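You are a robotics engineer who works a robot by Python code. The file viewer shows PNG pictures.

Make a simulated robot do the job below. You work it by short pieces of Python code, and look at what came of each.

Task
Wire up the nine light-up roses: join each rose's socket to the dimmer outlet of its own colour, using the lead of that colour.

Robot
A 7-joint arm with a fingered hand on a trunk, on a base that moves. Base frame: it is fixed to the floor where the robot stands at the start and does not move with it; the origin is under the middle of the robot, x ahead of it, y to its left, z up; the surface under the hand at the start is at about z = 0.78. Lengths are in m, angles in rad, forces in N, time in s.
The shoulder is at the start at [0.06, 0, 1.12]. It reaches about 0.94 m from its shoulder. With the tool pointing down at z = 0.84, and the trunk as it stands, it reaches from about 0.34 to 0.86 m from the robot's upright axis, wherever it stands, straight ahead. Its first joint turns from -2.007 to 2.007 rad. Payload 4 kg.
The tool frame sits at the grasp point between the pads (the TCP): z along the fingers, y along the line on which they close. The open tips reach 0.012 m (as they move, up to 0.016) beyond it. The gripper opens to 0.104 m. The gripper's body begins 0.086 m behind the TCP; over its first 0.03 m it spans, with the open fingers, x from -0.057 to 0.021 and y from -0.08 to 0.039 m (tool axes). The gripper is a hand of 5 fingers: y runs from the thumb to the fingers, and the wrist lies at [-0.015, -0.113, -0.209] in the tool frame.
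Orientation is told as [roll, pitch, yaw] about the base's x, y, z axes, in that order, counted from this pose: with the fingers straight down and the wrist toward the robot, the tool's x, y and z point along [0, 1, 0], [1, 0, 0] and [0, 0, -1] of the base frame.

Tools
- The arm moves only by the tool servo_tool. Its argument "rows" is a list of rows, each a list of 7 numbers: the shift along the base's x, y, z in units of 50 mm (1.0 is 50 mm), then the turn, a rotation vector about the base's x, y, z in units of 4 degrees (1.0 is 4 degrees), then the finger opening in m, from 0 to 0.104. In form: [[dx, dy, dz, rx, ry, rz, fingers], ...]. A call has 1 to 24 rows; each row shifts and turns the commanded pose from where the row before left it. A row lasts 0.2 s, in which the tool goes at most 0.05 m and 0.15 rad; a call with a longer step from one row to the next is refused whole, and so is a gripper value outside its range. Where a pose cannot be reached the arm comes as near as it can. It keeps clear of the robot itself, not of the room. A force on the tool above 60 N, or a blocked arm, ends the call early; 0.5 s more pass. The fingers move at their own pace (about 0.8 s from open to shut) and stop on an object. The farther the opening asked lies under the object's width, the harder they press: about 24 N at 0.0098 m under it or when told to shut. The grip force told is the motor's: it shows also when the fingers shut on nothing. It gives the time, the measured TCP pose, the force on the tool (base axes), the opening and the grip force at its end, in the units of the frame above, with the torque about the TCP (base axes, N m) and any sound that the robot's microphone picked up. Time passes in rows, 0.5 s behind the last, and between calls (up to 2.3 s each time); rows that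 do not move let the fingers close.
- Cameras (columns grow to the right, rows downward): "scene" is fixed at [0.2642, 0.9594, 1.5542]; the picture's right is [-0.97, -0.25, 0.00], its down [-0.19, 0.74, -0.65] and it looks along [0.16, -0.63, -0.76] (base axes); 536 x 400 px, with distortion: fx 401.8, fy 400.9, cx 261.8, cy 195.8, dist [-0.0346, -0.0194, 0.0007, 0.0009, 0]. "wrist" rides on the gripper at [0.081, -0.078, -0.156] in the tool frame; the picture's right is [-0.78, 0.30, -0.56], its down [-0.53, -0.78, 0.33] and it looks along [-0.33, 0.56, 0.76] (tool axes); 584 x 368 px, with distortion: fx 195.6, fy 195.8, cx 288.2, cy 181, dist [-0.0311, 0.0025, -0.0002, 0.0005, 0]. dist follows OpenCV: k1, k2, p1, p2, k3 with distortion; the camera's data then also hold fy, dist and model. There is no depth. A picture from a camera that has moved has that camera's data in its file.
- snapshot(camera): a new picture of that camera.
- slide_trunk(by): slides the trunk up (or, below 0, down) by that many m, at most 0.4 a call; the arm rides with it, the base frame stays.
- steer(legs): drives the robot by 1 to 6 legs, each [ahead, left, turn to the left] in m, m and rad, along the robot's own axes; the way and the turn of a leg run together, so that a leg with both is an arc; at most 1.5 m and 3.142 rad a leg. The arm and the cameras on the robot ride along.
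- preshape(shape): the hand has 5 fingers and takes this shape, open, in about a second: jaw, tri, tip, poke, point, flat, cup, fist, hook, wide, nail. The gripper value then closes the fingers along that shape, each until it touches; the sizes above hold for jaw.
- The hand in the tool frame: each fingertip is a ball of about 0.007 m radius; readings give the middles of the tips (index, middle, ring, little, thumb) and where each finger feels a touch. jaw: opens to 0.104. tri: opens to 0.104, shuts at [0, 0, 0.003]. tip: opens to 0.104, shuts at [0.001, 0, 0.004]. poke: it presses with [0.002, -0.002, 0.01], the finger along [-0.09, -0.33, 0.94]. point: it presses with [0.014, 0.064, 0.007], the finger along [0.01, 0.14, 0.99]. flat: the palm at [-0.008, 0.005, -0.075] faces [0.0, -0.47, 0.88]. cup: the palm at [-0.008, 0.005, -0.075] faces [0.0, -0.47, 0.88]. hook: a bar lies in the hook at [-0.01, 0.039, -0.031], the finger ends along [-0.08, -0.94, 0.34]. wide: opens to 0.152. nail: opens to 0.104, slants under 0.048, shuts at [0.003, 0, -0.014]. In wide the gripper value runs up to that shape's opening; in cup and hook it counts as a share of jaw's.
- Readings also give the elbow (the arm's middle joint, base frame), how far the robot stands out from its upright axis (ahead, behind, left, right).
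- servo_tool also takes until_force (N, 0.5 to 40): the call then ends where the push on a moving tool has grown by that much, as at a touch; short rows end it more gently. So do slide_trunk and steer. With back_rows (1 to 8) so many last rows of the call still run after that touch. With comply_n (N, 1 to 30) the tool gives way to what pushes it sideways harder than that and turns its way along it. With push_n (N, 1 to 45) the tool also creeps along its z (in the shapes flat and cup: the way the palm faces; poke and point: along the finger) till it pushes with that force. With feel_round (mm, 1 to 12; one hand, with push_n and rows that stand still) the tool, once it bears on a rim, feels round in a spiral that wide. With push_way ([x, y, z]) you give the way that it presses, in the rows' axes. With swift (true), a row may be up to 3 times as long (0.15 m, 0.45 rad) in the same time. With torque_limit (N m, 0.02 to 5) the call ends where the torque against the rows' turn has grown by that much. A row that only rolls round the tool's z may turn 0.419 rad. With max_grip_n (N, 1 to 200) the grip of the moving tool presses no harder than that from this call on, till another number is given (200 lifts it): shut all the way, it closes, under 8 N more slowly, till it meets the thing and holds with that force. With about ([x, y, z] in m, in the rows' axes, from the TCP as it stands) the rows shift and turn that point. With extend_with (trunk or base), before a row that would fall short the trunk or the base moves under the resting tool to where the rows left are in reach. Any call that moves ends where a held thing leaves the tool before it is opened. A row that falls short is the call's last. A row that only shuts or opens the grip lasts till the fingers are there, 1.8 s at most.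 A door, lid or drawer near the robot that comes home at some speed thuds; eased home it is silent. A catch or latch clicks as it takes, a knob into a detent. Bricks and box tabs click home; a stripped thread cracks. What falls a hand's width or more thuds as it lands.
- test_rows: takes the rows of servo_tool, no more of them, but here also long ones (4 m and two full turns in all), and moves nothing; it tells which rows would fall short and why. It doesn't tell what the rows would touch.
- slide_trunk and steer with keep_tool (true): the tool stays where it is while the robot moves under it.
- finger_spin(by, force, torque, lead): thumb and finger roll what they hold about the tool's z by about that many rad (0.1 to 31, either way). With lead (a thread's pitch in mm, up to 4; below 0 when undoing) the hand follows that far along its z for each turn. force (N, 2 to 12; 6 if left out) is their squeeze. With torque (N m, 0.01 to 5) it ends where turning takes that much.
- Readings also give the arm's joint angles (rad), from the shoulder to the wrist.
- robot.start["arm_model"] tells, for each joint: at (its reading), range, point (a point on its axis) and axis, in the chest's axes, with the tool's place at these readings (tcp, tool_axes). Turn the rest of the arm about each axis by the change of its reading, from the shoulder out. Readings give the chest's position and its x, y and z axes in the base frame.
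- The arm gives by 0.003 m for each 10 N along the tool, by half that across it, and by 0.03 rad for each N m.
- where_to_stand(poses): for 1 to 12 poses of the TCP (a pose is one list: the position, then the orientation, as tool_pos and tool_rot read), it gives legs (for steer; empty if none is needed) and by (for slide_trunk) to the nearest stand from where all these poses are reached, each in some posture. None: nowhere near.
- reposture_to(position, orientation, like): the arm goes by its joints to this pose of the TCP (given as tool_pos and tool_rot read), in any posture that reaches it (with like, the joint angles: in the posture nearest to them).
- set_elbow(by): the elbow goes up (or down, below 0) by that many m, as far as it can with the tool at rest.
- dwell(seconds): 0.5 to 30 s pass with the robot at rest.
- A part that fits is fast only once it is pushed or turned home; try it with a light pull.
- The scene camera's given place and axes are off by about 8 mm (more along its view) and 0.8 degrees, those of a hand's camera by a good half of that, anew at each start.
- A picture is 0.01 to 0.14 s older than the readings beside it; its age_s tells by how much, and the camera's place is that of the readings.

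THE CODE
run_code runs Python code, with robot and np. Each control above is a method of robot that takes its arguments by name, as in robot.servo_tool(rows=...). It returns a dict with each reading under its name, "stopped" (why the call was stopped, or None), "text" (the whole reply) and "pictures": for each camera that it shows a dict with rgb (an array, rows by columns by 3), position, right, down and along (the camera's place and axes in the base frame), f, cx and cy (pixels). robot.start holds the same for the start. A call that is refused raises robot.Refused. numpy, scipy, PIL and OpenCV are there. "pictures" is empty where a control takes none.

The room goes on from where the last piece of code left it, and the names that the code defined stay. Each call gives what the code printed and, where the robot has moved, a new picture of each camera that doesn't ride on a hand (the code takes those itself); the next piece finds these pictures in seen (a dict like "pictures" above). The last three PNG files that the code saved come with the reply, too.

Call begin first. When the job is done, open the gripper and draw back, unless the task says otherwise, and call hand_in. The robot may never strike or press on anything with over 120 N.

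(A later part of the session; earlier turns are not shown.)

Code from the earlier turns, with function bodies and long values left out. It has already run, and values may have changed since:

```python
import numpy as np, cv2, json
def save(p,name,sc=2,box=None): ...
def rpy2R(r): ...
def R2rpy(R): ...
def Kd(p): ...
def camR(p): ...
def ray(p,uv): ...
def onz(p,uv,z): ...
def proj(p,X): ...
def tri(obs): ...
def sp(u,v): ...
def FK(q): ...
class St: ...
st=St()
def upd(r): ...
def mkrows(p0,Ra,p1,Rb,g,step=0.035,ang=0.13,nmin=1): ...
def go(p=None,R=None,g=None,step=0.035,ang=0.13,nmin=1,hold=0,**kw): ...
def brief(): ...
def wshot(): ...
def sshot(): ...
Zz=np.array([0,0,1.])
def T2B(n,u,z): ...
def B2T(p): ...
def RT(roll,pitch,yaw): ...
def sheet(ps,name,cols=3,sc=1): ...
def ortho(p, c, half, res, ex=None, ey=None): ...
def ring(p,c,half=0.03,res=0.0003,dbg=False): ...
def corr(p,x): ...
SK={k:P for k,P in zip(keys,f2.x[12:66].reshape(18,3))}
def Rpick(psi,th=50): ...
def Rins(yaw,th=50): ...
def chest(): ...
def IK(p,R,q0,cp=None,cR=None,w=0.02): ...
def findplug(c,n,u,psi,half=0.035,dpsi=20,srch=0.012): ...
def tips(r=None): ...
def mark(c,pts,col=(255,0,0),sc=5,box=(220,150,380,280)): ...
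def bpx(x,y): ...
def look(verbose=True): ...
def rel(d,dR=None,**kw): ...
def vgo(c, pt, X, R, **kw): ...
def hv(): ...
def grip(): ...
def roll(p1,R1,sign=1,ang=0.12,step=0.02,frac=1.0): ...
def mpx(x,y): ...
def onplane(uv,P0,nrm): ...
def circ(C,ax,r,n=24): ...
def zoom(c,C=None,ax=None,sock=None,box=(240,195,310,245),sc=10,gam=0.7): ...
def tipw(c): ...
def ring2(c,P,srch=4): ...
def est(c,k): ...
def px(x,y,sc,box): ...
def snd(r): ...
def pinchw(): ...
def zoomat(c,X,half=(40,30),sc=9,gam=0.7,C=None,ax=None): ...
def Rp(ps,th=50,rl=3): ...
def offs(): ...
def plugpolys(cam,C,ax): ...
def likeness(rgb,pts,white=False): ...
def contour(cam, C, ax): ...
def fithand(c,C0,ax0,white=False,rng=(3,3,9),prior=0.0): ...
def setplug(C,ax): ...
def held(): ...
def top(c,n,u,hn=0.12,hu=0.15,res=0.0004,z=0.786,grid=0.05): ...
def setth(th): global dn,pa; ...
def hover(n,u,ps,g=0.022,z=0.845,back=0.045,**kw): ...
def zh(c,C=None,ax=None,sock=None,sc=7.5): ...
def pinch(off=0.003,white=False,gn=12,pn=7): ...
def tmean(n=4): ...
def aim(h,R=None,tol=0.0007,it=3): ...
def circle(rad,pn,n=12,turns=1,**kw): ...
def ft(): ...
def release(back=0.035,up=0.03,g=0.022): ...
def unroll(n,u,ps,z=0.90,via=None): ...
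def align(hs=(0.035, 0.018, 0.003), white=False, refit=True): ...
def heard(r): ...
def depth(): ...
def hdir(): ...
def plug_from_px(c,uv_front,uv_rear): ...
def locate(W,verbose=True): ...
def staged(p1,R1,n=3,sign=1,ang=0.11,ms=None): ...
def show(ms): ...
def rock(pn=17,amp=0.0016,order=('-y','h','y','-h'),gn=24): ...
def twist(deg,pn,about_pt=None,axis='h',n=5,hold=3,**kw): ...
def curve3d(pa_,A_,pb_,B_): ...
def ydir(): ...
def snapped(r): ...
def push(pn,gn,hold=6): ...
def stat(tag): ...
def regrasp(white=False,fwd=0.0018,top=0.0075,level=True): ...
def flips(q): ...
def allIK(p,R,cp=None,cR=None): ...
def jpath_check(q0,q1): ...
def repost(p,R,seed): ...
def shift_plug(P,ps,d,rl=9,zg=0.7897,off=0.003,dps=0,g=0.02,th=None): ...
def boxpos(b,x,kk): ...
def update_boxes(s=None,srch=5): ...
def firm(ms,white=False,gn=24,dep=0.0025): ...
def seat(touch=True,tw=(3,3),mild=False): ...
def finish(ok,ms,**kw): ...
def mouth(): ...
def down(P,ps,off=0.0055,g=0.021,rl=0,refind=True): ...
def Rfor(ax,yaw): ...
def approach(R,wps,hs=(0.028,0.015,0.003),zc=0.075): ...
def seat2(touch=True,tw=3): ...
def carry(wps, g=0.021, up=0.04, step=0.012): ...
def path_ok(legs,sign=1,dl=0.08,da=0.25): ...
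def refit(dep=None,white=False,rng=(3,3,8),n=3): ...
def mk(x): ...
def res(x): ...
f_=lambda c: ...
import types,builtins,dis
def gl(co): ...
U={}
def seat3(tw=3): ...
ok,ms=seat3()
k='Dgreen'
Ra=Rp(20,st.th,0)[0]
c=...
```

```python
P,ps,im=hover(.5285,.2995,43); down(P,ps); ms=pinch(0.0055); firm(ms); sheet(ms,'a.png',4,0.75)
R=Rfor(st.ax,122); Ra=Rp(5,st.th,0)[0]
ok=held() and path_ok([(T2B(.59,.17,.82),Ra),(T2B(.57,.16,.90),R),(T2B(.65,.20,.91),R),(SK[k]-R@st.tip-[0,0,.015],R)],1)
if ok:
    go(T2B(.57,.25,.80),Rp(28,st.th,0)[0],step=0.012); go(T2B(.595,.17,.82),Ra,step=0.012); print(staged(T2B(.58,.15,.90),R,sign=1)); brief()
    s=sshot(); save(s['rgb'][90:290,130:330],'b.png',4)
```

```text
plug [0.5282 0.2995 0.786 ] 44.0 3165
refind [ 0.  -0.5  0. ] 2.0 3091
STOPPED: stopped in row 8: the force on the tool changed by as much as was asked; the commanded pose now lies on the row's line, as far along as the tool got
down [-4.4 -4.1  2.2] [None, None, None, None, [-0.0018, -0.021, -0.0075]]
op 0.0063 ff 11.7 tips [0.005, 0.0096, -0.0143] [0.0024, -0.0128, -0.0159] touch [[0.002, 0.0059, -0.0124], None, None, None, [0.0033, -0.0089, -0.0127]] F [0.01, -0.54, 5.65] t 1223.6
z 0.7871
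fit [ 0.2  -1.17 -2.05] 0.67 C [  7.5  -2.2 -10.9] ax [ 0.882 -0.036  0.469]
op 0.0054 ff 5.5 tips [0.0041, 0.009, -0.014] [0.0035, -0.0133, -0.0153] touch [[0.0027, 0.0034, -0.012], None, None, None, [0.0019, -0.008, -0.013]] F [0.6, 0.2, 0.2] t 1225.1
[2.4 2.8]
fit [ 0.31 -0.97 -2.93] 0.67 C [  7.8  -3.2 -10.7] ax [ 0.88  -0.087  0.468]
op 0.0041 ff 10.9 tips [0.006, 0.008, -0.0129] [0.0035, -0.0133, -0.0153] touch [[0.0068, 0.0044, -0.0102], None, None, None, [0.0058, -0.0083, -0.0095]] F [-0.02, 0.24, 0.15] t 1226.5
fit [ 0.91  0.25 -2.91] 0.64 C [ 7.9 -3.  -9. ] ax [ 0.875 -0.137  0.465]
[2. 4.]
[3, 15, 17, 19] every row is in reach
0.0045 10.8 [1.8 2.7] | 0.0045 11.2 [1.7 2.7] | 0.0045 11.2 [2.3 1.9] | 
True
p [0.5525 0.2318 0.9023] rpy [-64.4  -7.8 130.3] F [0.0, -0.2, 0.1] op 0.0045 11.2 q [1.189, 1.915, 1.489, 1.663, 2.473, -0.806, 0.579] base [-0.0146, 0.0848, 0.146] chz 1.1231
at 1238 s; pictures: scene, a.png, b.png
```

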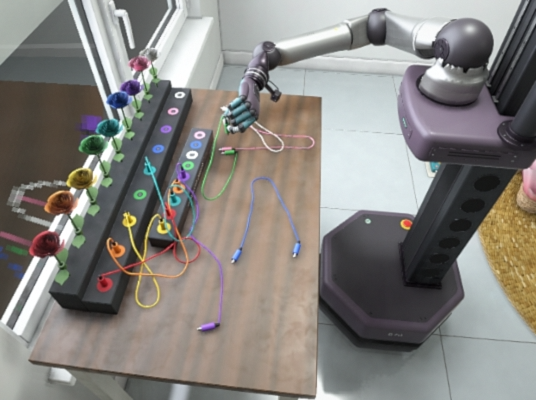

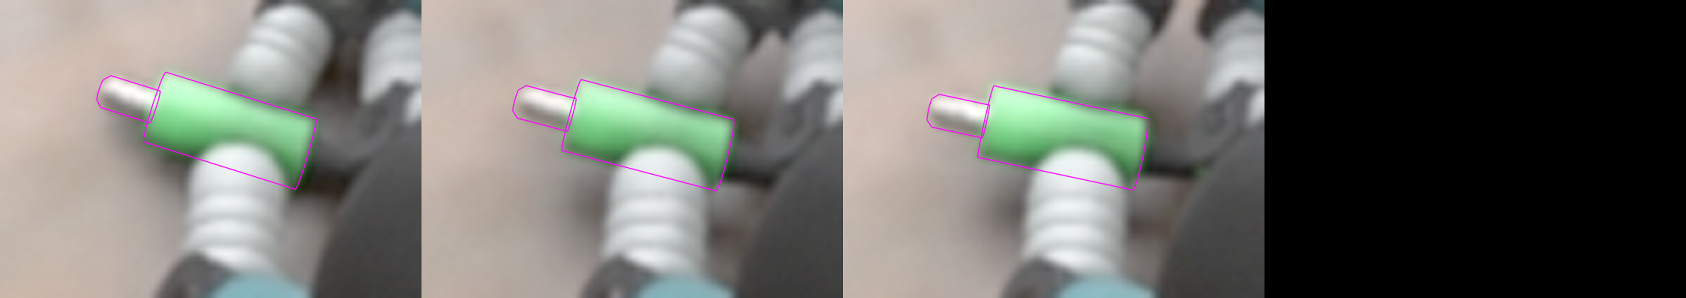

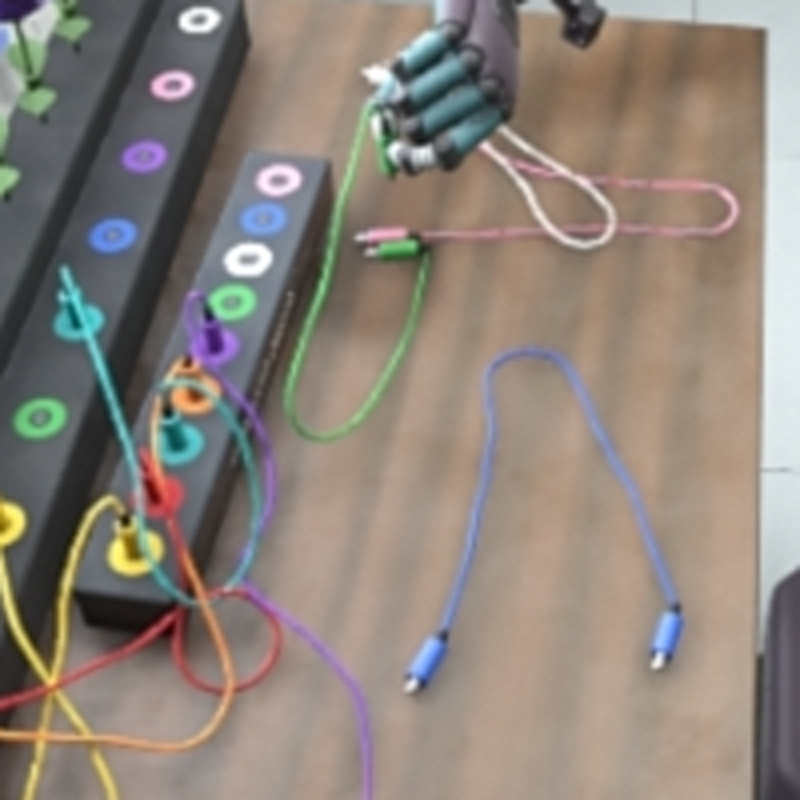

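```python
m=refit(n=1); R=Rfor(st.ax,123)
ok=approach(R,[(.65,.19,.915)]); c=st.c; save(zh(c,st.C,st.ax,k,sc=10),'a.png',1); save(m,'b.png',1); print(offs(),st.r['opening'])
```

```text
fit [-0.74 -0.85 10.25] 0.68 C [ 7.2 -4.1 -9.4] ax [0.882 0.041 0.469]
offs [2.2 1. ] dep 0.0025
F(nuz) [ 0.5 -0.2  0. ] T [ 0.01 -0.    0.  ]
p [0.6356 0.3117 0.8855] rpy [-64.6   2.3 130.9] F [-0.3, -0.5, 0.8] op 0.0046 10.6 q [0.834, 1.855, 1.531, 1.4, 2.388, -0.709, 0.564] base [-0.0146, 0.0848, 0.146] chz 1.1229
est [-1.6  1.2 42.4] filt [-1.6  1.2 42.4] rings 5 ax [2.1 1.5]
est [-0.4 -0.1 28.9] filt [-0.2 -0.  28.6] rings 4 ax [2.1 1.5]
est [-0.2  0.7 15. ] filt [-0.3  0.4 14.9] rings 3 ax [2.1 1.5]
est [ 1.1 -0.   3.3] filt [ 0.7 -0.3  3.1] rings 2 ax [2.1 1.5]
F(nuz) [1.1 0.5 0. ] T [-0.   -0.03 -0.04] cam [0.5665 0.0541 0.8439]
[1.7 1.7] 0.0046
at 1246 s; pictures: scene, a.png, b.png
```

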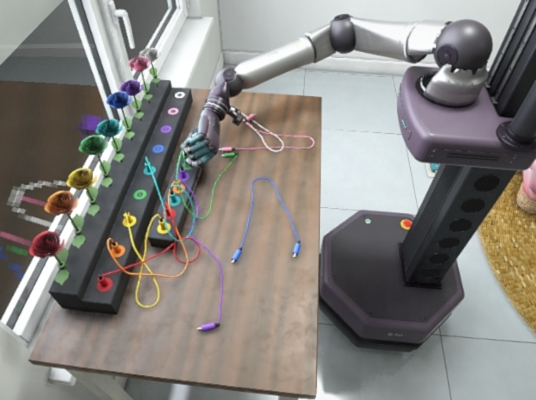

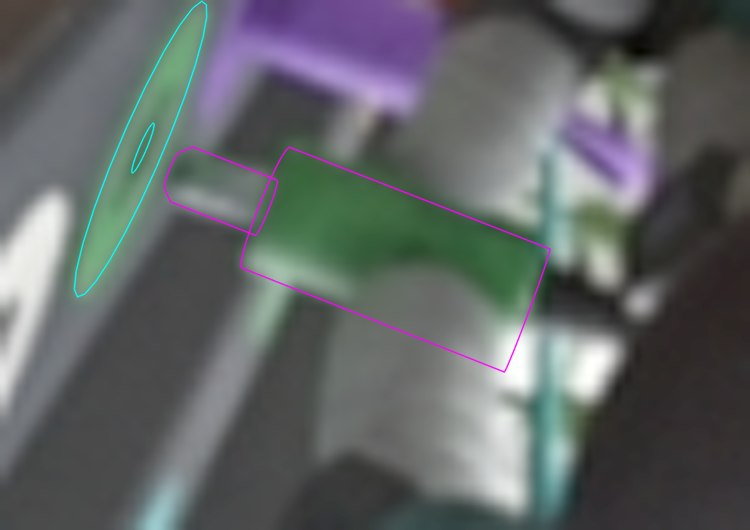

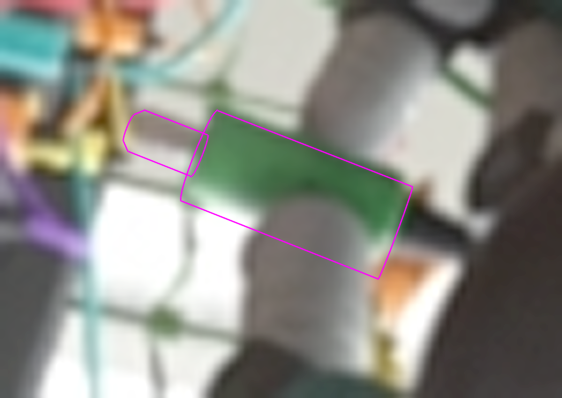

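```python
def trim(yaw,h=0.003,white=False):
    c=look(False); C,ax=fithand(c,st.C,st.ax,white,rng=(2,2,6)); setplug(C+[0,-0.0004,0],ax); R=Rfor(st.ax,yaw)
    e=tipw(c)-SK[k]; v=SK[k]-c['position']; v[2]=0; v/=np.linalg.norm(v); lat=np.cross(Zz,v); d=-(e@lat)*lat if c['nring'] else np.zeros(3)
    t=st.p+st.R@st.tip+d; go(t-R@st.tip,R,step=0.003,ang=0.05,hold=1); print('trim',(B2T(d)*1000).round(1)); c=look(False); return zh(c,st.C,st.ax,k)
m=trim(123); ok,ms=seat2(); finish(ok,[m]+ms,up=0.04)
```

```text
fit [0.33 0.53 2.31] 0.65 C [ 7.5 -4.  -9.3] ax [0.88  0.081 0.468]
trim [-0.2  0.1  0. ]
STOPPED: stopped in row 7: the force on the tool changed by as much as was asked; the commanded pose now lies on the row's line, as far along as the tool got
touch d -1.1 Fh -0.4 Fy -0.2 Fz 0.8 [3.  2.9] eh -0.7 0.0046 10.9 []
4 -2.5 F(nuz) [ 0.3 -0.6  2.3] T [-0.07 -0.02  0.01] 0.0036 22.1 []
8 -4.6 F(nuz) [ 1.  -2.   6.7] T [-0.12  0.04  0.04] 0.0037 22.1 []
13 -5.3 F(nuz) [ 0.2 -0.9 11.4] T [-0.08  0.09 -0.01] 0.0042 21.7 []
17 -7.3 F(nuz) [ 0.1 -0.5 15.4] T [-0.08  0.16 -0.02] 0.0041 23.3 []
STOPPED: stopped in row 9: the arm was blocked (upper arm on the robot's body); the commanded pose is now the measured one
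twist 3 -10.5 F(nuz) [-2.1 -1.2  5.2] T [-0.05  0.03  0.03] 0.0042 ['heard: snap'] camz 0.828
STOPPED: stopped in row 5: the arm was blocked (upper arm on the robot's body); the commanded pose is now the measured one
16 -10.5 F(nuz) [-0.6  1.6 10.7] T [-0.04  0.03 -0.03] 0.0043 23.6 []
end d -10.5 Fh -0.3 Fy 1.7 Fz 10.7 [2.6 5. ] eh -0.7 0.0043 23.6 []
SNAP
rel F(nuz) [-0.3 -0.1  0.6] T [0.01 0.02 0.01] None
F(nuz) [ 0.4 -0.4  0. ] T [-0.03  0.01  0.01]
at 1270 s; hardest press of base, trunk or arm so far: 69 N; pictures: scene, a.png
```

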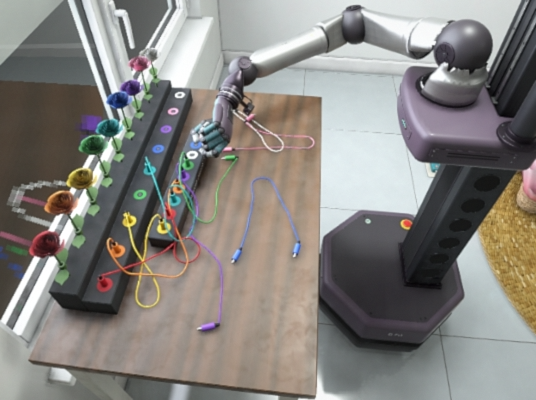

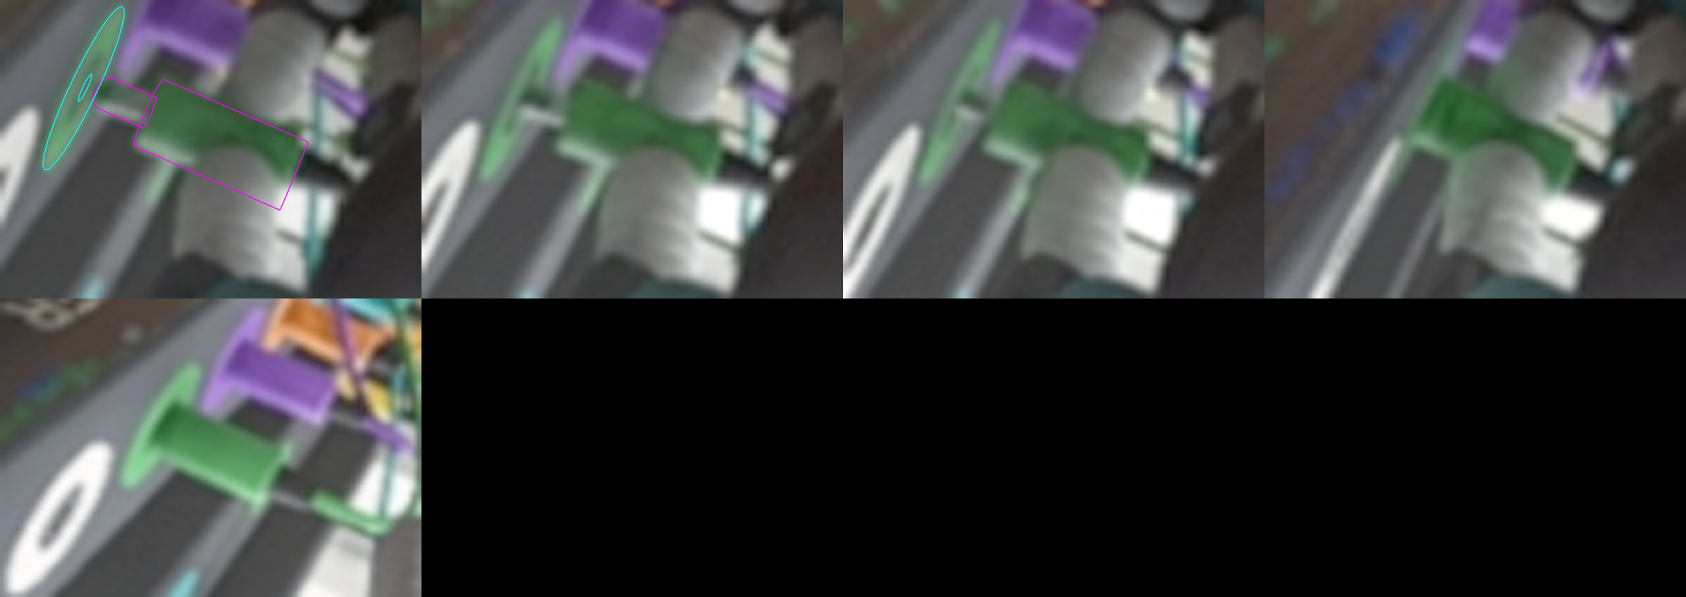

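```python
def guard():
    q=st.r['joint angles']; assert q[1]<1.62, 'elbow too low %s'%np.round(q,2)
def seat2(touch=True,tw=3):
    guard(); ms=[]
    if touch:
        r=rel([0,0,-0.010],step=0.001,until_force=2.5); go(nmin=4); stat('touch'); ms.append(zh(wshot()))
    ok=False; d0=depth()
    seq=[lambda:push(4,22,5),lambda:push(8,22),lambda:push(13,22),lambda:push(17,24,4),lambda:twist(tw,18,mouth(),axis='y',n=8)]
    for i,fn in enumerate(seq):
        if not held(): print('LOST'); break
        guard()
        if fn(): ok=True; break
        if st.r.get('stopped'): break
        if i==1:
            ms.append(zh(wshot()))
            if depth()>-1.5: print('not entering'); break
    if ok and not st.r.get('stopped'): push(16,24)
    stat('end'); ms.append(zh(wshot())); return ok,ms
go(T2B(.56,.17,1.0),step=0.025); go(T2B(.48,.15,1.10),step=0.03); brief()
Ra=Rp(0,st.th,0)[0]; p_=T2B(.48,.10,1.02)-Ra@st.G
for q in allIK(p_,Ra): print(q.round(2),jpath_check(np.array(st.r['joint angles']),q))
print(st.r['trunk travel left (down, up)'])
```

```text
p [0.4527 0.2149 1.1003] rpy [-66.8   5.3 131.1] F [0.1, -0.2, 0.1] op 0.0232 0.1 q [1.417, 1.501, 1.834, 2.087, 2.512, -0.775, 0.948] base [-0.0146, 0.0848, 0.146] chz 1.1141
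[-1.49  1.09 -1.53  2.11  0.61  0.64  1.52] (array([ 0.086, -0.263,  0.628]), array([0.515, 0.39 , 1.278]))
[-0.45  0.31 -0.06  2.11  2.08 -0.91 -0.24] (array([ 0.115, -0.263,  0.822]), array([0.501, 0.254, 1.447]))
[-1.48  1.37 -1.69  2.11 -2.15 -0.85 -1.92] (array([ 0.093, -0.263,  0.598]), array([0.506, 0.424, 1.205]))
[-0.7, 0.29]
at 1274 s; hardest press of base, trunk or arm so far: 69 N; pictures: scene
```

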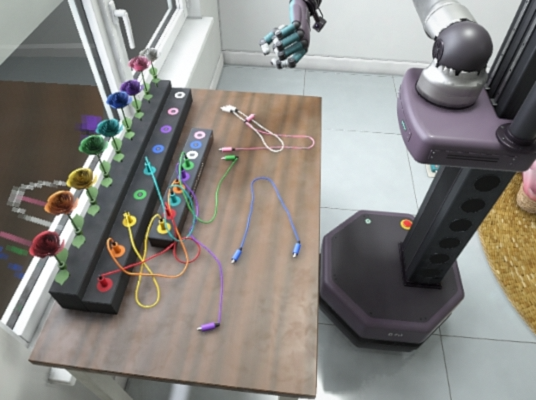

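```python
Ra=Rp(0,st.th,0)[0]
if path_ok([(T2B(.48,.15,1.08),Ra)],-1): roll(T2B(.48,.15,1.08),Ra,sign=-1,ang=0.14,step=0.03)
r=upd(robot.set_elbow(by=0.25)); brief(); print(B2T(r['elbow']))
for tg in [(.48,.15,1.08),(.45,.25,1.05),(.50,.05,1.05)]:
    for seed in ([-1.1,0.8,-0.9,1.9,0,0.5,2.3],[-0.7,0.4,-0.5,2.0,0.5,0.8,1.5]):
        q,e,_=IK(T2B(*tg),Ra,np.array(seed,float)); print(tg,q.round(2),round(e,3),jpath_check(np.array(st.r['joint angles']),q))
```

```text
[11] every row is in reach
p [0.4546 0.2183 1.0789] rpy [ 27.8  -0.2 -81.9] F [-0.1, -0.2, 0.1] op 0.0232 0.1 q [0.169, 0.281, 0.798, 1.977, 2.089, -1.288, -0.29] base [-0.0146, 0.0848, 0.146] chz 1.1155
[0.1567 0.0686 1.4524]
(0.48, 0.15, 1.08) [-1.64  0.74 -1.51  1.98 -0.01  0.82  2.01] 0.0 (array([0.043, 0.068, 0.971]), array([0.612, 0.319, 1.452]))
(0.48, 0.15, 1.08) [-1.64  0.96 -1.65  1.98  0.32  0.86  1.72] 0.0 (array([0.04 , 0.068, 0.933]), array([0.605, 0.37 , 1.452]))
(0.45, 0.25, 1.05) [-1.62  0.59 -1.08  1.89 -0.32  1.02  2.53] 0.0 (array([0.05 , 0.068, 0.964]), array([0.6  , 0.438, 1.452]))
(0.45, 0.25, 1.05) [-1.67  0.64 -1.16  1.89 -0.25  1.    2.47] 0.0 (array([0.04 , 0.068, 0.958]), array([0.601, 0.431, 1.452]))
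(0.5, 0.05, 1.05) [-1.35  0.68 -1.42  2.08 -0.05  0.54  1.88] 0.0 (array([ 0.108, -0.   ,  0.977]), array([0.62 , 0.299, 1.452]))
(0.5, 0.05, 1.05) [-1.37  0.8  -1.51  2.08  0.23  0.56  1.65] 0.0 (array([ 0.111, -0.   ,  0.958]), array([0.612, 0.331, 1.452]))
at 1280 s; hardest press of base, trunk or arm so far: 69 N; pictures: scene
```

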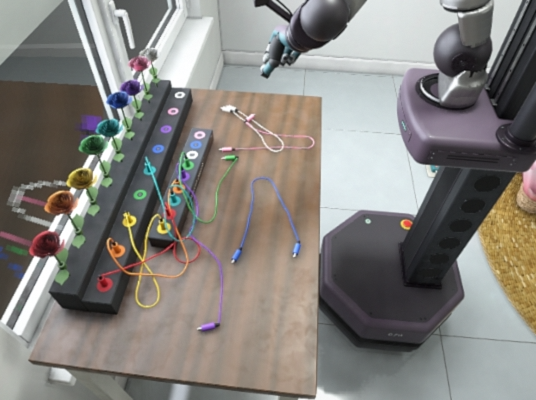

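```python
repost(T2B(.50,.05,1.05),Ra,[-1.1,0.8,-0.9,1.9,0,0.5,2.3])
go(T2B(.47,.0,.89)-Ra@st.G,Ra,hold=1); brief(); c=look(False); c['rgb']=np.mean([wshot()['rgb'].astype(float) for i in range(3)],0).astype(np.uint8); save(top(c,.57,0.04,.12,.17,0.0003),'a.png',1)
s=sshot(); save(s['rgb'][90:290,130:330],'b.png',4)
```

```text
repost [-1.35  0.68 -1.42  2.08 -0.05  0.54  1.88] 0.0 [ 0.108 -0.     0.977] [0.62  0.299 1.452]
p [0.4881 0.1207 1.0499] rpy [ 28.   -0.2 -81.8] F [-0.5, 0.3, -0.2] op 0.0232 0.0 q [-1.361, 0.702, -1.449, 2.079, 0.005, 0.545, 1.836] base [-0.0146, 0.0848, 0.146] chz 1.1138
p [0.4699 0.0668 0.8786] rpy [ 28.1   0.2 -81.8] F [-0.4, -0.6, -0.4] op 0.0232 0.1 q [-0.944, 0.993, -0.97, 2.232, 0.201, -0.007, 1.894] base [-0.0146, 0.0848, 0.146] chz 1.1138
at 1287 s; hardest press of base, trunk or arm so far: 69 N; pictures: scene, a.png, b.png
```

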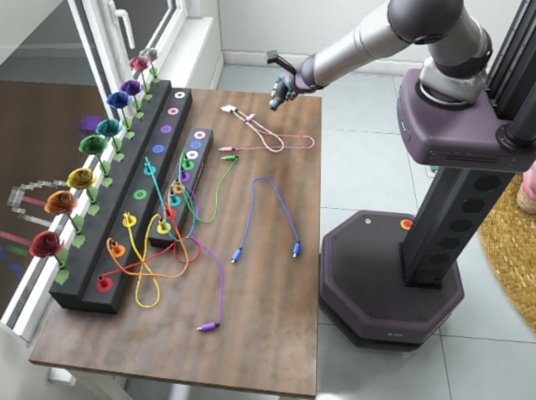

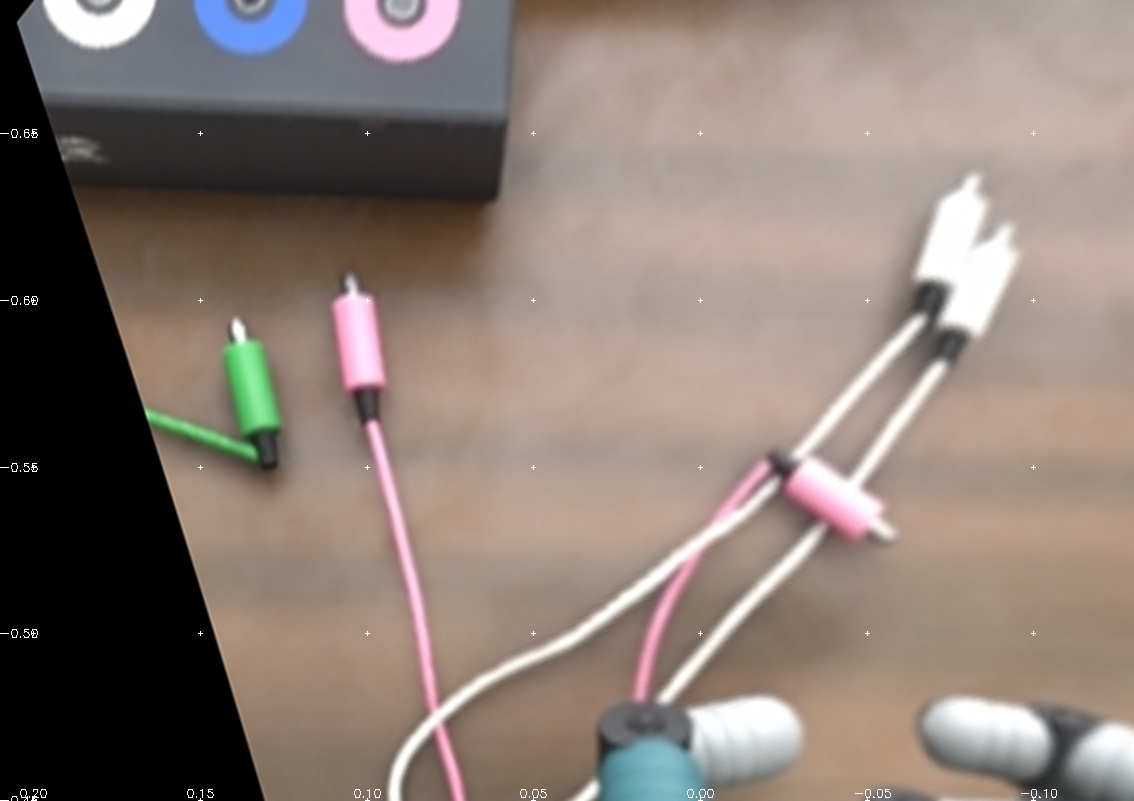

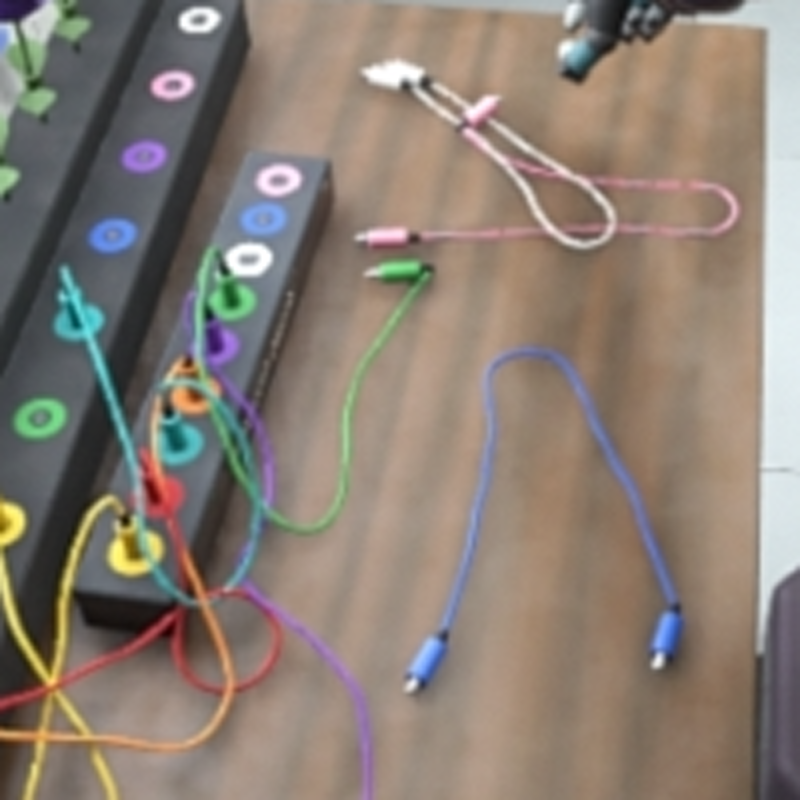

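```python
P,ps,im=hover(.541,-.04,58,back=0.03); save(im,'b.png',1.5); print(st.r['joint angles'])
P_=P.copy(); Ra,a_=Rp(ps,st.th,0); X=P+0.005*a_; X[2]=0.812; vgo(st.c,st.G,X,Ra,g=0.022,step=0.015,hold=1); c=look(False)
X[2]=0.798; vgo(c,st.G,X,Ra,step=0.006,hold=1); c=look(False); save(zoom(c,box=(230,165,330,260),sc=7),'a.png',1)
```

```text
plug [ 0.5408 -0.038   0.786 ] 54.0 2393
[-0.145, 1.098, -0.78, 2.012, -0.785, -0.991, 1.597]
at 1292 s; hardest press of base, trunk or arm so far: 69 N; pictures: scene, b.png, a.png
```

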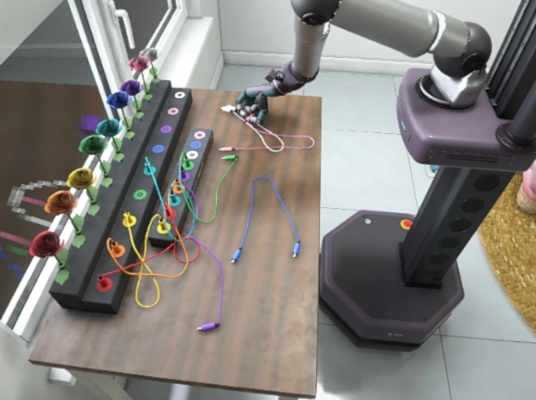

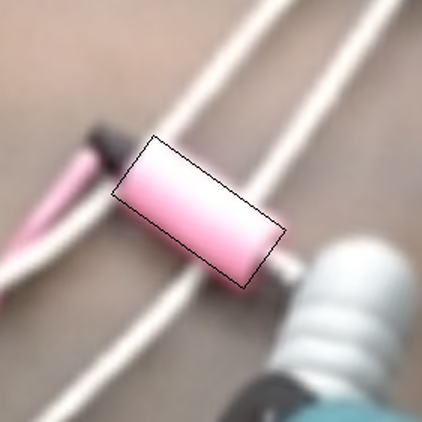

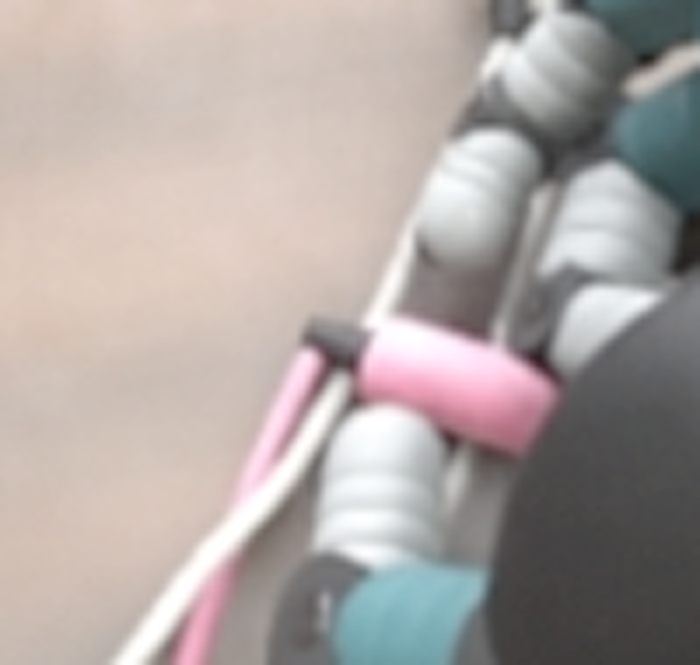

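```python
X[2]=0.7885; vgo(c,st.G,X,Ra,step=0.001,until_force=1.6); c=look(False); print(B2T(c['TP']+c['TR']@st.G),st.r.get('touch')); ms=[zh(c)]
go(g=0,nmin=4,max_grip_n=5); grip(); rel([0,0,0.008],step=0.002,hold=1); grip(); ms.append(zh(wshot())); print(offs())
if held(): print(carry([(.555,-.015,.815,54),(.575,.015,.812,75)]))
sheet(ms,'a.png',4,0.75)
Ra=Rp(30,st.th,0)[0]; go(T2B(.50,-.05,.87)-Ra@st.G,Ra,hold=1); c=look(False); save(top(c,.57,0.0,.11,.14,0.0003),'b.png',1)
```

```text
STOPPED: stopped in row 10: the force on the tool changed by as much as was asked; the commanded pose now lies on the row's line, as far along as the tool got
[ 0.5436 -0.0338  0.7919] [None, [-0.0111, 0.0016, -0.0235], None, None, None]
op 0.0101 ff 2.3 tips [0.0038, 0.0094, -0.0139] [0.0019, -0.0141, -0.0166] touch [[0.0036, 0.0051, -0.0117], None, None, None, [-0.0003, -0.0078, -0.014]] F [-0.04, 0.06, 0.34] t 1296.8
op 0.006 ff 4.5 tips [0.0032, 0.0089, -0.0134] [0.0022, -0.0135, -0.0158] touch [[0.003, 0.0041, -0.0113], None, None, None, [0.0011, -0.0078, -0.0128]] F [0.7, 0.0, 0.2] t 1298.5
[1.9 3.2]
STOPPED: stopped in row 8: the force on the tool changed by as much as was asked; the commanded pose now lies on the row's line, as far along as the tool got
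set z 0.79
True
at 1309 s; hardest press of base, trunk or arm so far: 69 N; pictures: scene, a.png, b.png
```

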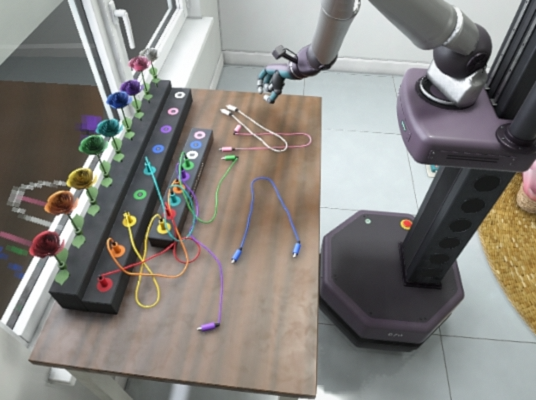

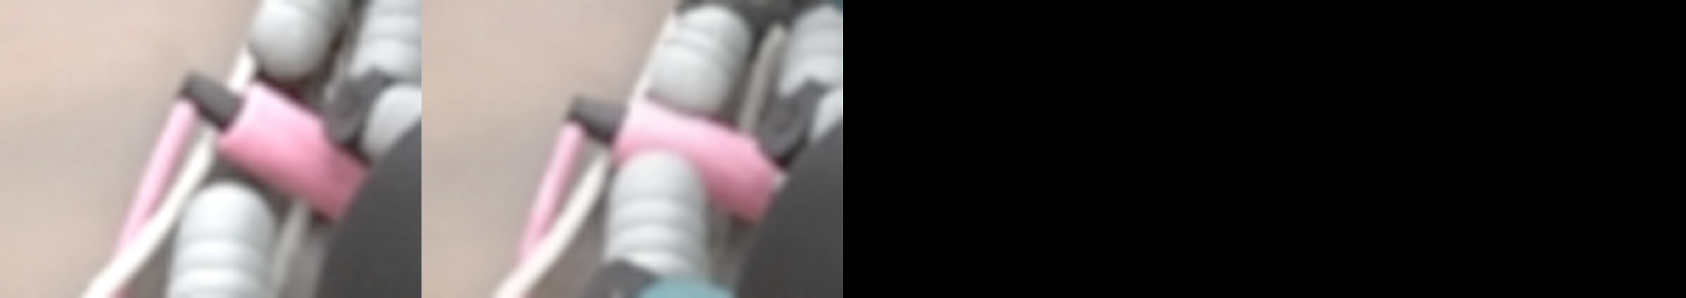

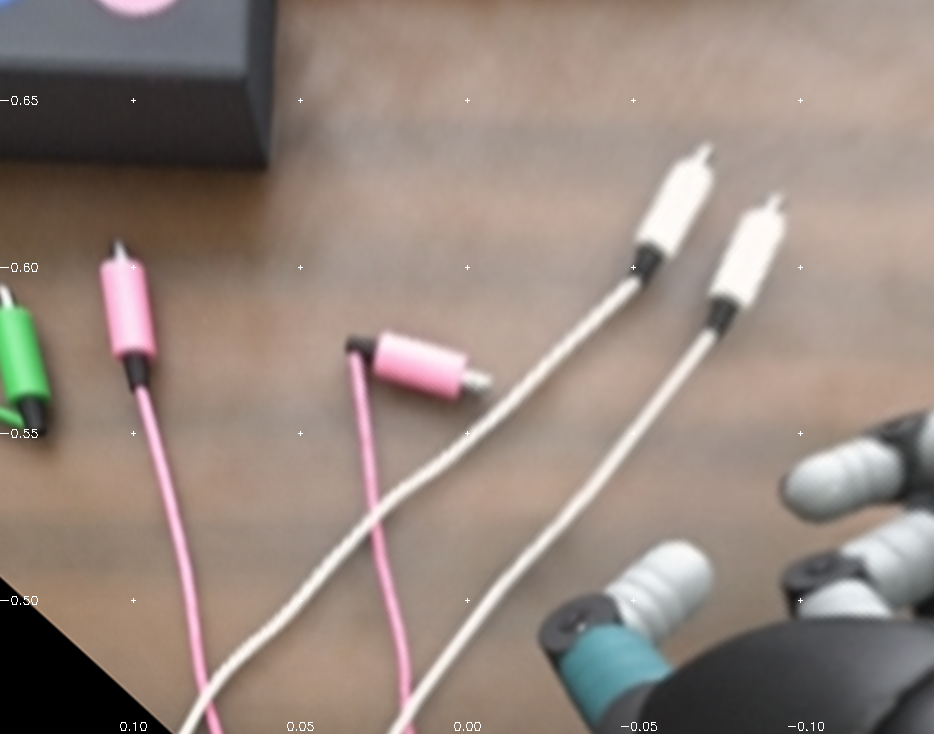

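```python
Ra,a_=Rp(61,st.th,0); X=T2B(.611,-.074,.815); vgo(c,st.G+[0,-.002,0],X,Ra,g=0.0,step=0.02,hold=2,max_grip_n=4); c=look(False); ms=[zh(c)]
X[2]=0.797; vgo(c,st.G+[0,-.002,0],X,Ra,step=0.005,hold=1); c=look(False); ms.append(zh(c))
X[2]=0.789; vgo(c,st.G+[0,-.002,0],X,Ra,step=0.001,until_force=1.6); c=look(False); ms.append(zh(c)); print(B2T(c['TP']+c['TR']@st.G),st.r.get('touch'))
rel(a_*0.024+[0,0,0.0007],step=0.003); ms.append(zh(wshot())); rel(-a_*0.004); rel([0,0,0.05],step=0.015,g=0.022); sheet(ms,'a.png',4,0.75)
Ra=Rp(12,st.th,0)[0]; go(T2B(.53,.10,.87)-Ra@st.G,Ra)
P,ps,im=hover(.574,.1345,12); m=shift_plug(P,ps,(0.010,0.026),rl=9,off=0.0,dps=-22); sheet(m,'c.png',4,0.75)
P,ps,im=hover(.585,.160,-10); save(top(st.c,.58,.12,.08,.20,0.0004),'b.png',1)
```

```text
STOPPED: stopped in row 4: the force on the tool changed by as much as was asked; the commanded pose now lies on the row's line, as far along as the tool got
[ 0.614  -0.0754  0.7958] None
plug [0.5732 0.1342 0.786 ] 13.0 2801
STOPPED: stopped in row 3: the force on the tool changed by as much as was asked; the commanded pose now lies on the row's line, as far along as the tool got
down [-1.3219 -1.6048 16.6577] [[-0.0029, 0.0339, -0.0135], None, None, None, None]
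op 0.0 ff 4.2 tips [0.0043, 0.0041, -0.0144] [0.0012, -0.0074, -0.0151] touch None F [0.23, 0.08, 1.05] t 1328.5
op 0.0 ff 3.6 tips [0.0043, 0.0041, -0.0144] [0.0012, -0.0074, -0.0151] touch None F [-0.4, -0.3, -0.2] t 1329.7
not held
plug [0.5755 0.1607 0.786 ] -18.0 344
at 1331 s; hardest press of base, trunk or arm so far: 69 N; pictures: scene, a.png, c.png, b.png
```

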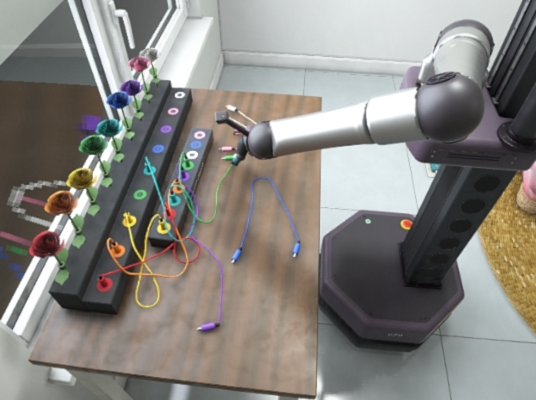

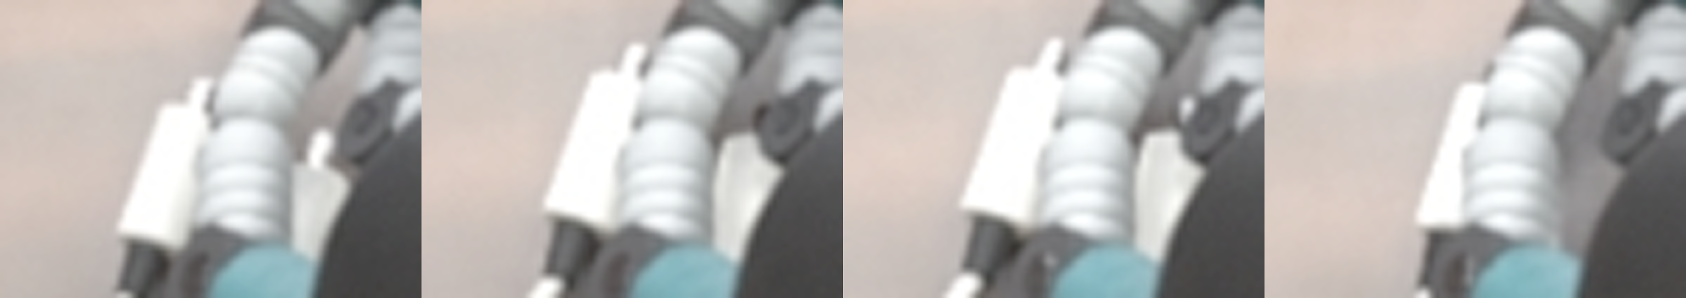

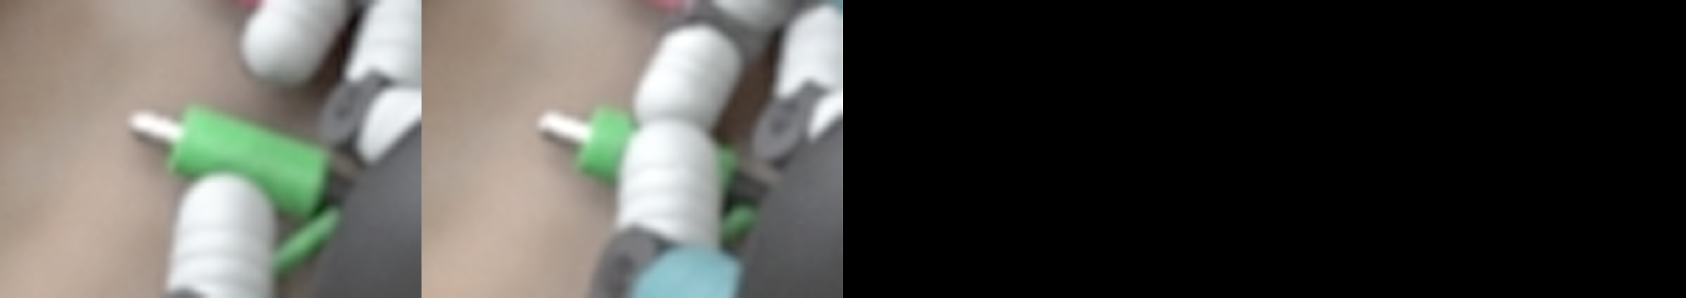

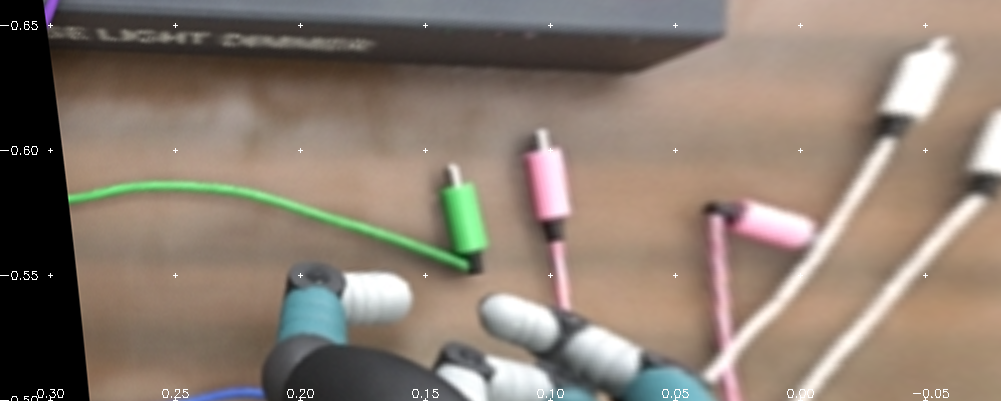

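```python
m=shift_plug(T2B(.5705,.1337,.786),-30,(0.013,0.030),rl=2,off=0.0,dps=12,g=0.029); sheet(m,'c.png',4,0.75)
P,ps,im=hover(.585,.163,-15); save(top(st.c,.58,.16,.08,.16,0.0004),'b.png',1)
```

```text
STOPPED: stopped in row 10: the force on the tool changed by as much as was asked; the commanded pose now lies on the row's line, as far along as the tool got
down [-1.098   0.1093  2.9788] [[-0.0024, 0.0251, -0.0091], None, None, None, None]
op 0.0066 ff 4.2 tips [0.0036, 0.0089, -0.0131] [0.003, -0.0145, -0.0144] touch [[0.0017, 0.0049, -0.013], None, None, None, [0.0042, -0.0074, -0.0127]] F [-0.03, -0.04, 0.45] t 1338.4
op 0.0064 ff 4.0 tips [0.0036, 0.0089, -0.0131] [0.0034, -0.0124, -0.0146] touch [[0.0027, 0.004, -0.012], None, None, None, [0.0046, -0.0079, -0.0124]] F [0.6, -0.9, -0.7] t 1339.6
op 0.0064 ff 4.3 tips [0.0036, 0.0089, -0.0131] [0.0034, -0.0124, -0.0146] touch [[0.0014, 0.0042, -0.0122], None, None, None, [0.0039, -0.0072, -0.0118]] F [-0.2, -0.2, -0.7] t 1341.5
STOPPED: stopped in row 7: the force on the tool changed by as much as was asked; the commanded pose now lies on the row's line, as far along as the tool got
plug [0.5892 0.165  0.786 ] -10.0 3109
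at 1348 s; hardest press of base, trunk or arm so far: 69 N; pictures: scene, c.png, b.png
```

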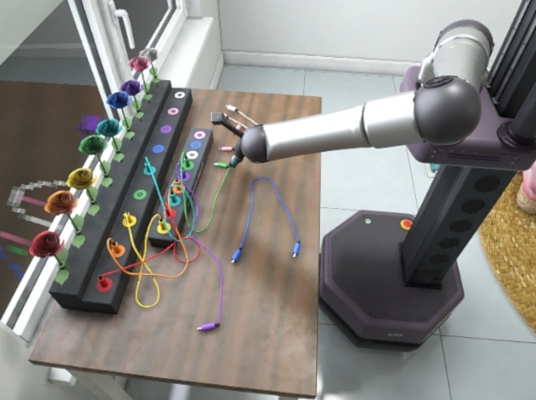

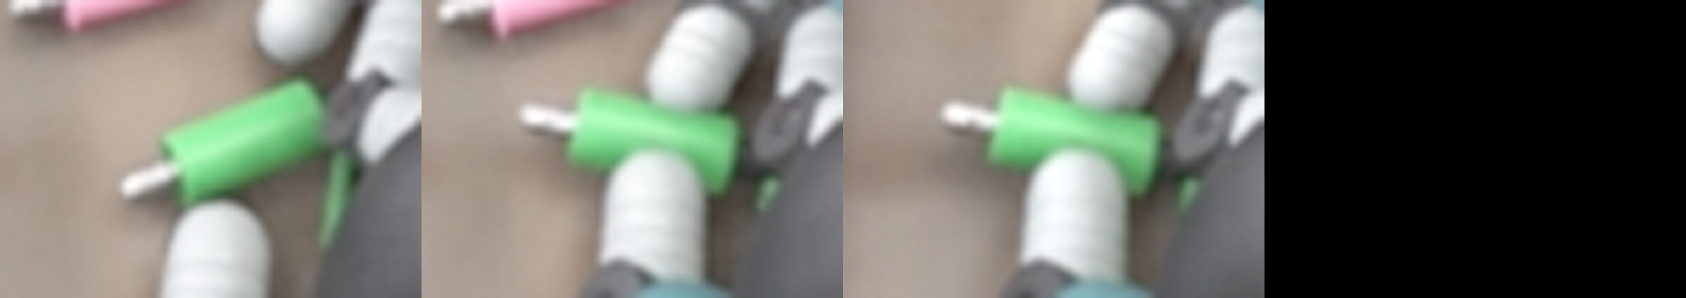

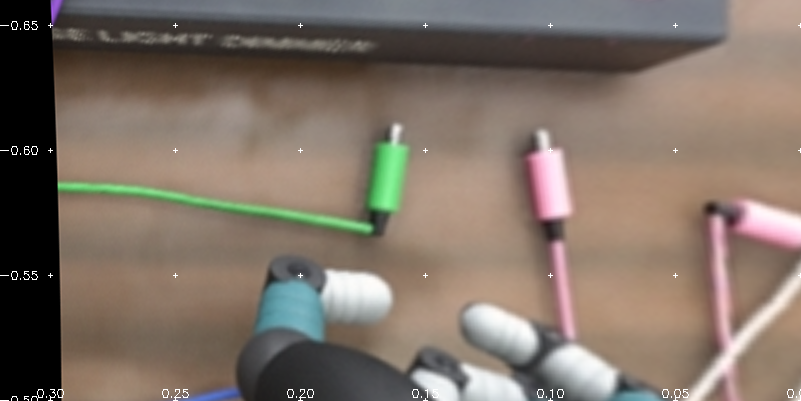

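```python
k='Rgreen'
down(P,ps); ms=pinch(0.0055); firm(ms); sheet(ms,'a.png',4,0.75)
R=Rfor(st.ax,102)
ok=held() and path_ok([(T2B(.57,.19,.86),st.R),(T2B(.58,.24,.97),R),(T2B(.74,.32,.97),R),(SK[k]-R@st.tip-[0,0,.015],R)],1)
if ok:
    go(T2B(.57,.19,.86),step=0.015); print(staged(T2B(.58,.24,.97),R,sign=1)); go(T2B(.68,.30,.98),step=0.015); go(SK[k]+[0,0,.10]-R@st.tip,R,step=0.012,hold=1); brief(); print(offs())
    s=sshot(); save(s['rgb'][110:310,80:280],'b.png',4); save(wshot()['rgb'],'c.png',2)
```

```text
refind [-0.3 -0.   0. ] 1.0 3026
STOPPED: stopped in row 9: the force on the tool changed by as much as was asked; the commanded pose now lies on the row's line, as far along as the tool got
down [-4.8 -0.   2.5] [[-0.0024, 0.0207, -0.0082], None, None, None, None]
op 0.0074 ff 12.4 tips [0.004, 0.0097, -0.0136] [0.0029, -0.0127, -0.0162] touch [[0.0027, 0.007, -0.0122], None, None, None, [0.0041, -0.0079, -0.0127]] F [-0.77, 0.13, 5.79] t 1357.0
z 0.7872
fit [-1.78 -1.15 -2.07] 0.67 C [  5.7  -2.2 -11.7] ax [ 0.882 -0.036  0.469]
op 0.0063 ff 5.6 tips [0.0039, 0.0085, -0.013] [0.0032, -0.0135, -0.0149] touch [[0.0028, 0.004, -0.0117], None, None, None, [0.0027, -0.0083, -0.0127]] F [-0.4, 0.9, -0.3] t 1358.4
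[1.7 2.2]
fit [ 0.48 -0.88 -0.06] 0.7 C [  6.1  -3.  -11.5] ax [ 0.882 -0.037  0.469]
op 0.0065 ff 10.8 tips [0.0052, 0.0091, -0.014] [0.0032, -0.0135, -0.0149] touch [[0.0043, 0.0037, -0.011], None, None, None, [0.0045, -0.0084, -0.0126]] F [-0.23, -0.29, -0.05] t 1359.6
fit [ 0.2   1.07 -0.82] 0.73 C [  5.7  -2.  -10.2] ax [ 0.882 -0.052  0.469]
[3.1 1.4]
[2, 14, 17, 19] every row is in reach
0.0065 10.5 [2.7 2.6] | 0.0065 10.6 [2.2 2.6] | 0.005 11.1 [3.2 2.3] | 
True
p [0.712  0.4355 0.9532] rpy [-64.6  -3.2 110.3] F [-0.7, -0.1, 0.6] op 0.0049 10.5 q [-0.384, 1.089, -0.374, 1.286, 2.14, 0.958, 2.789] base [-0.0146, 0.0848, 0.146] chz 1.1206
[3.  2.6]
at 1373 s; hardest press of base, trunk or arm so far: 69 N; pictures: scene, a.png, b.png, c.png
```

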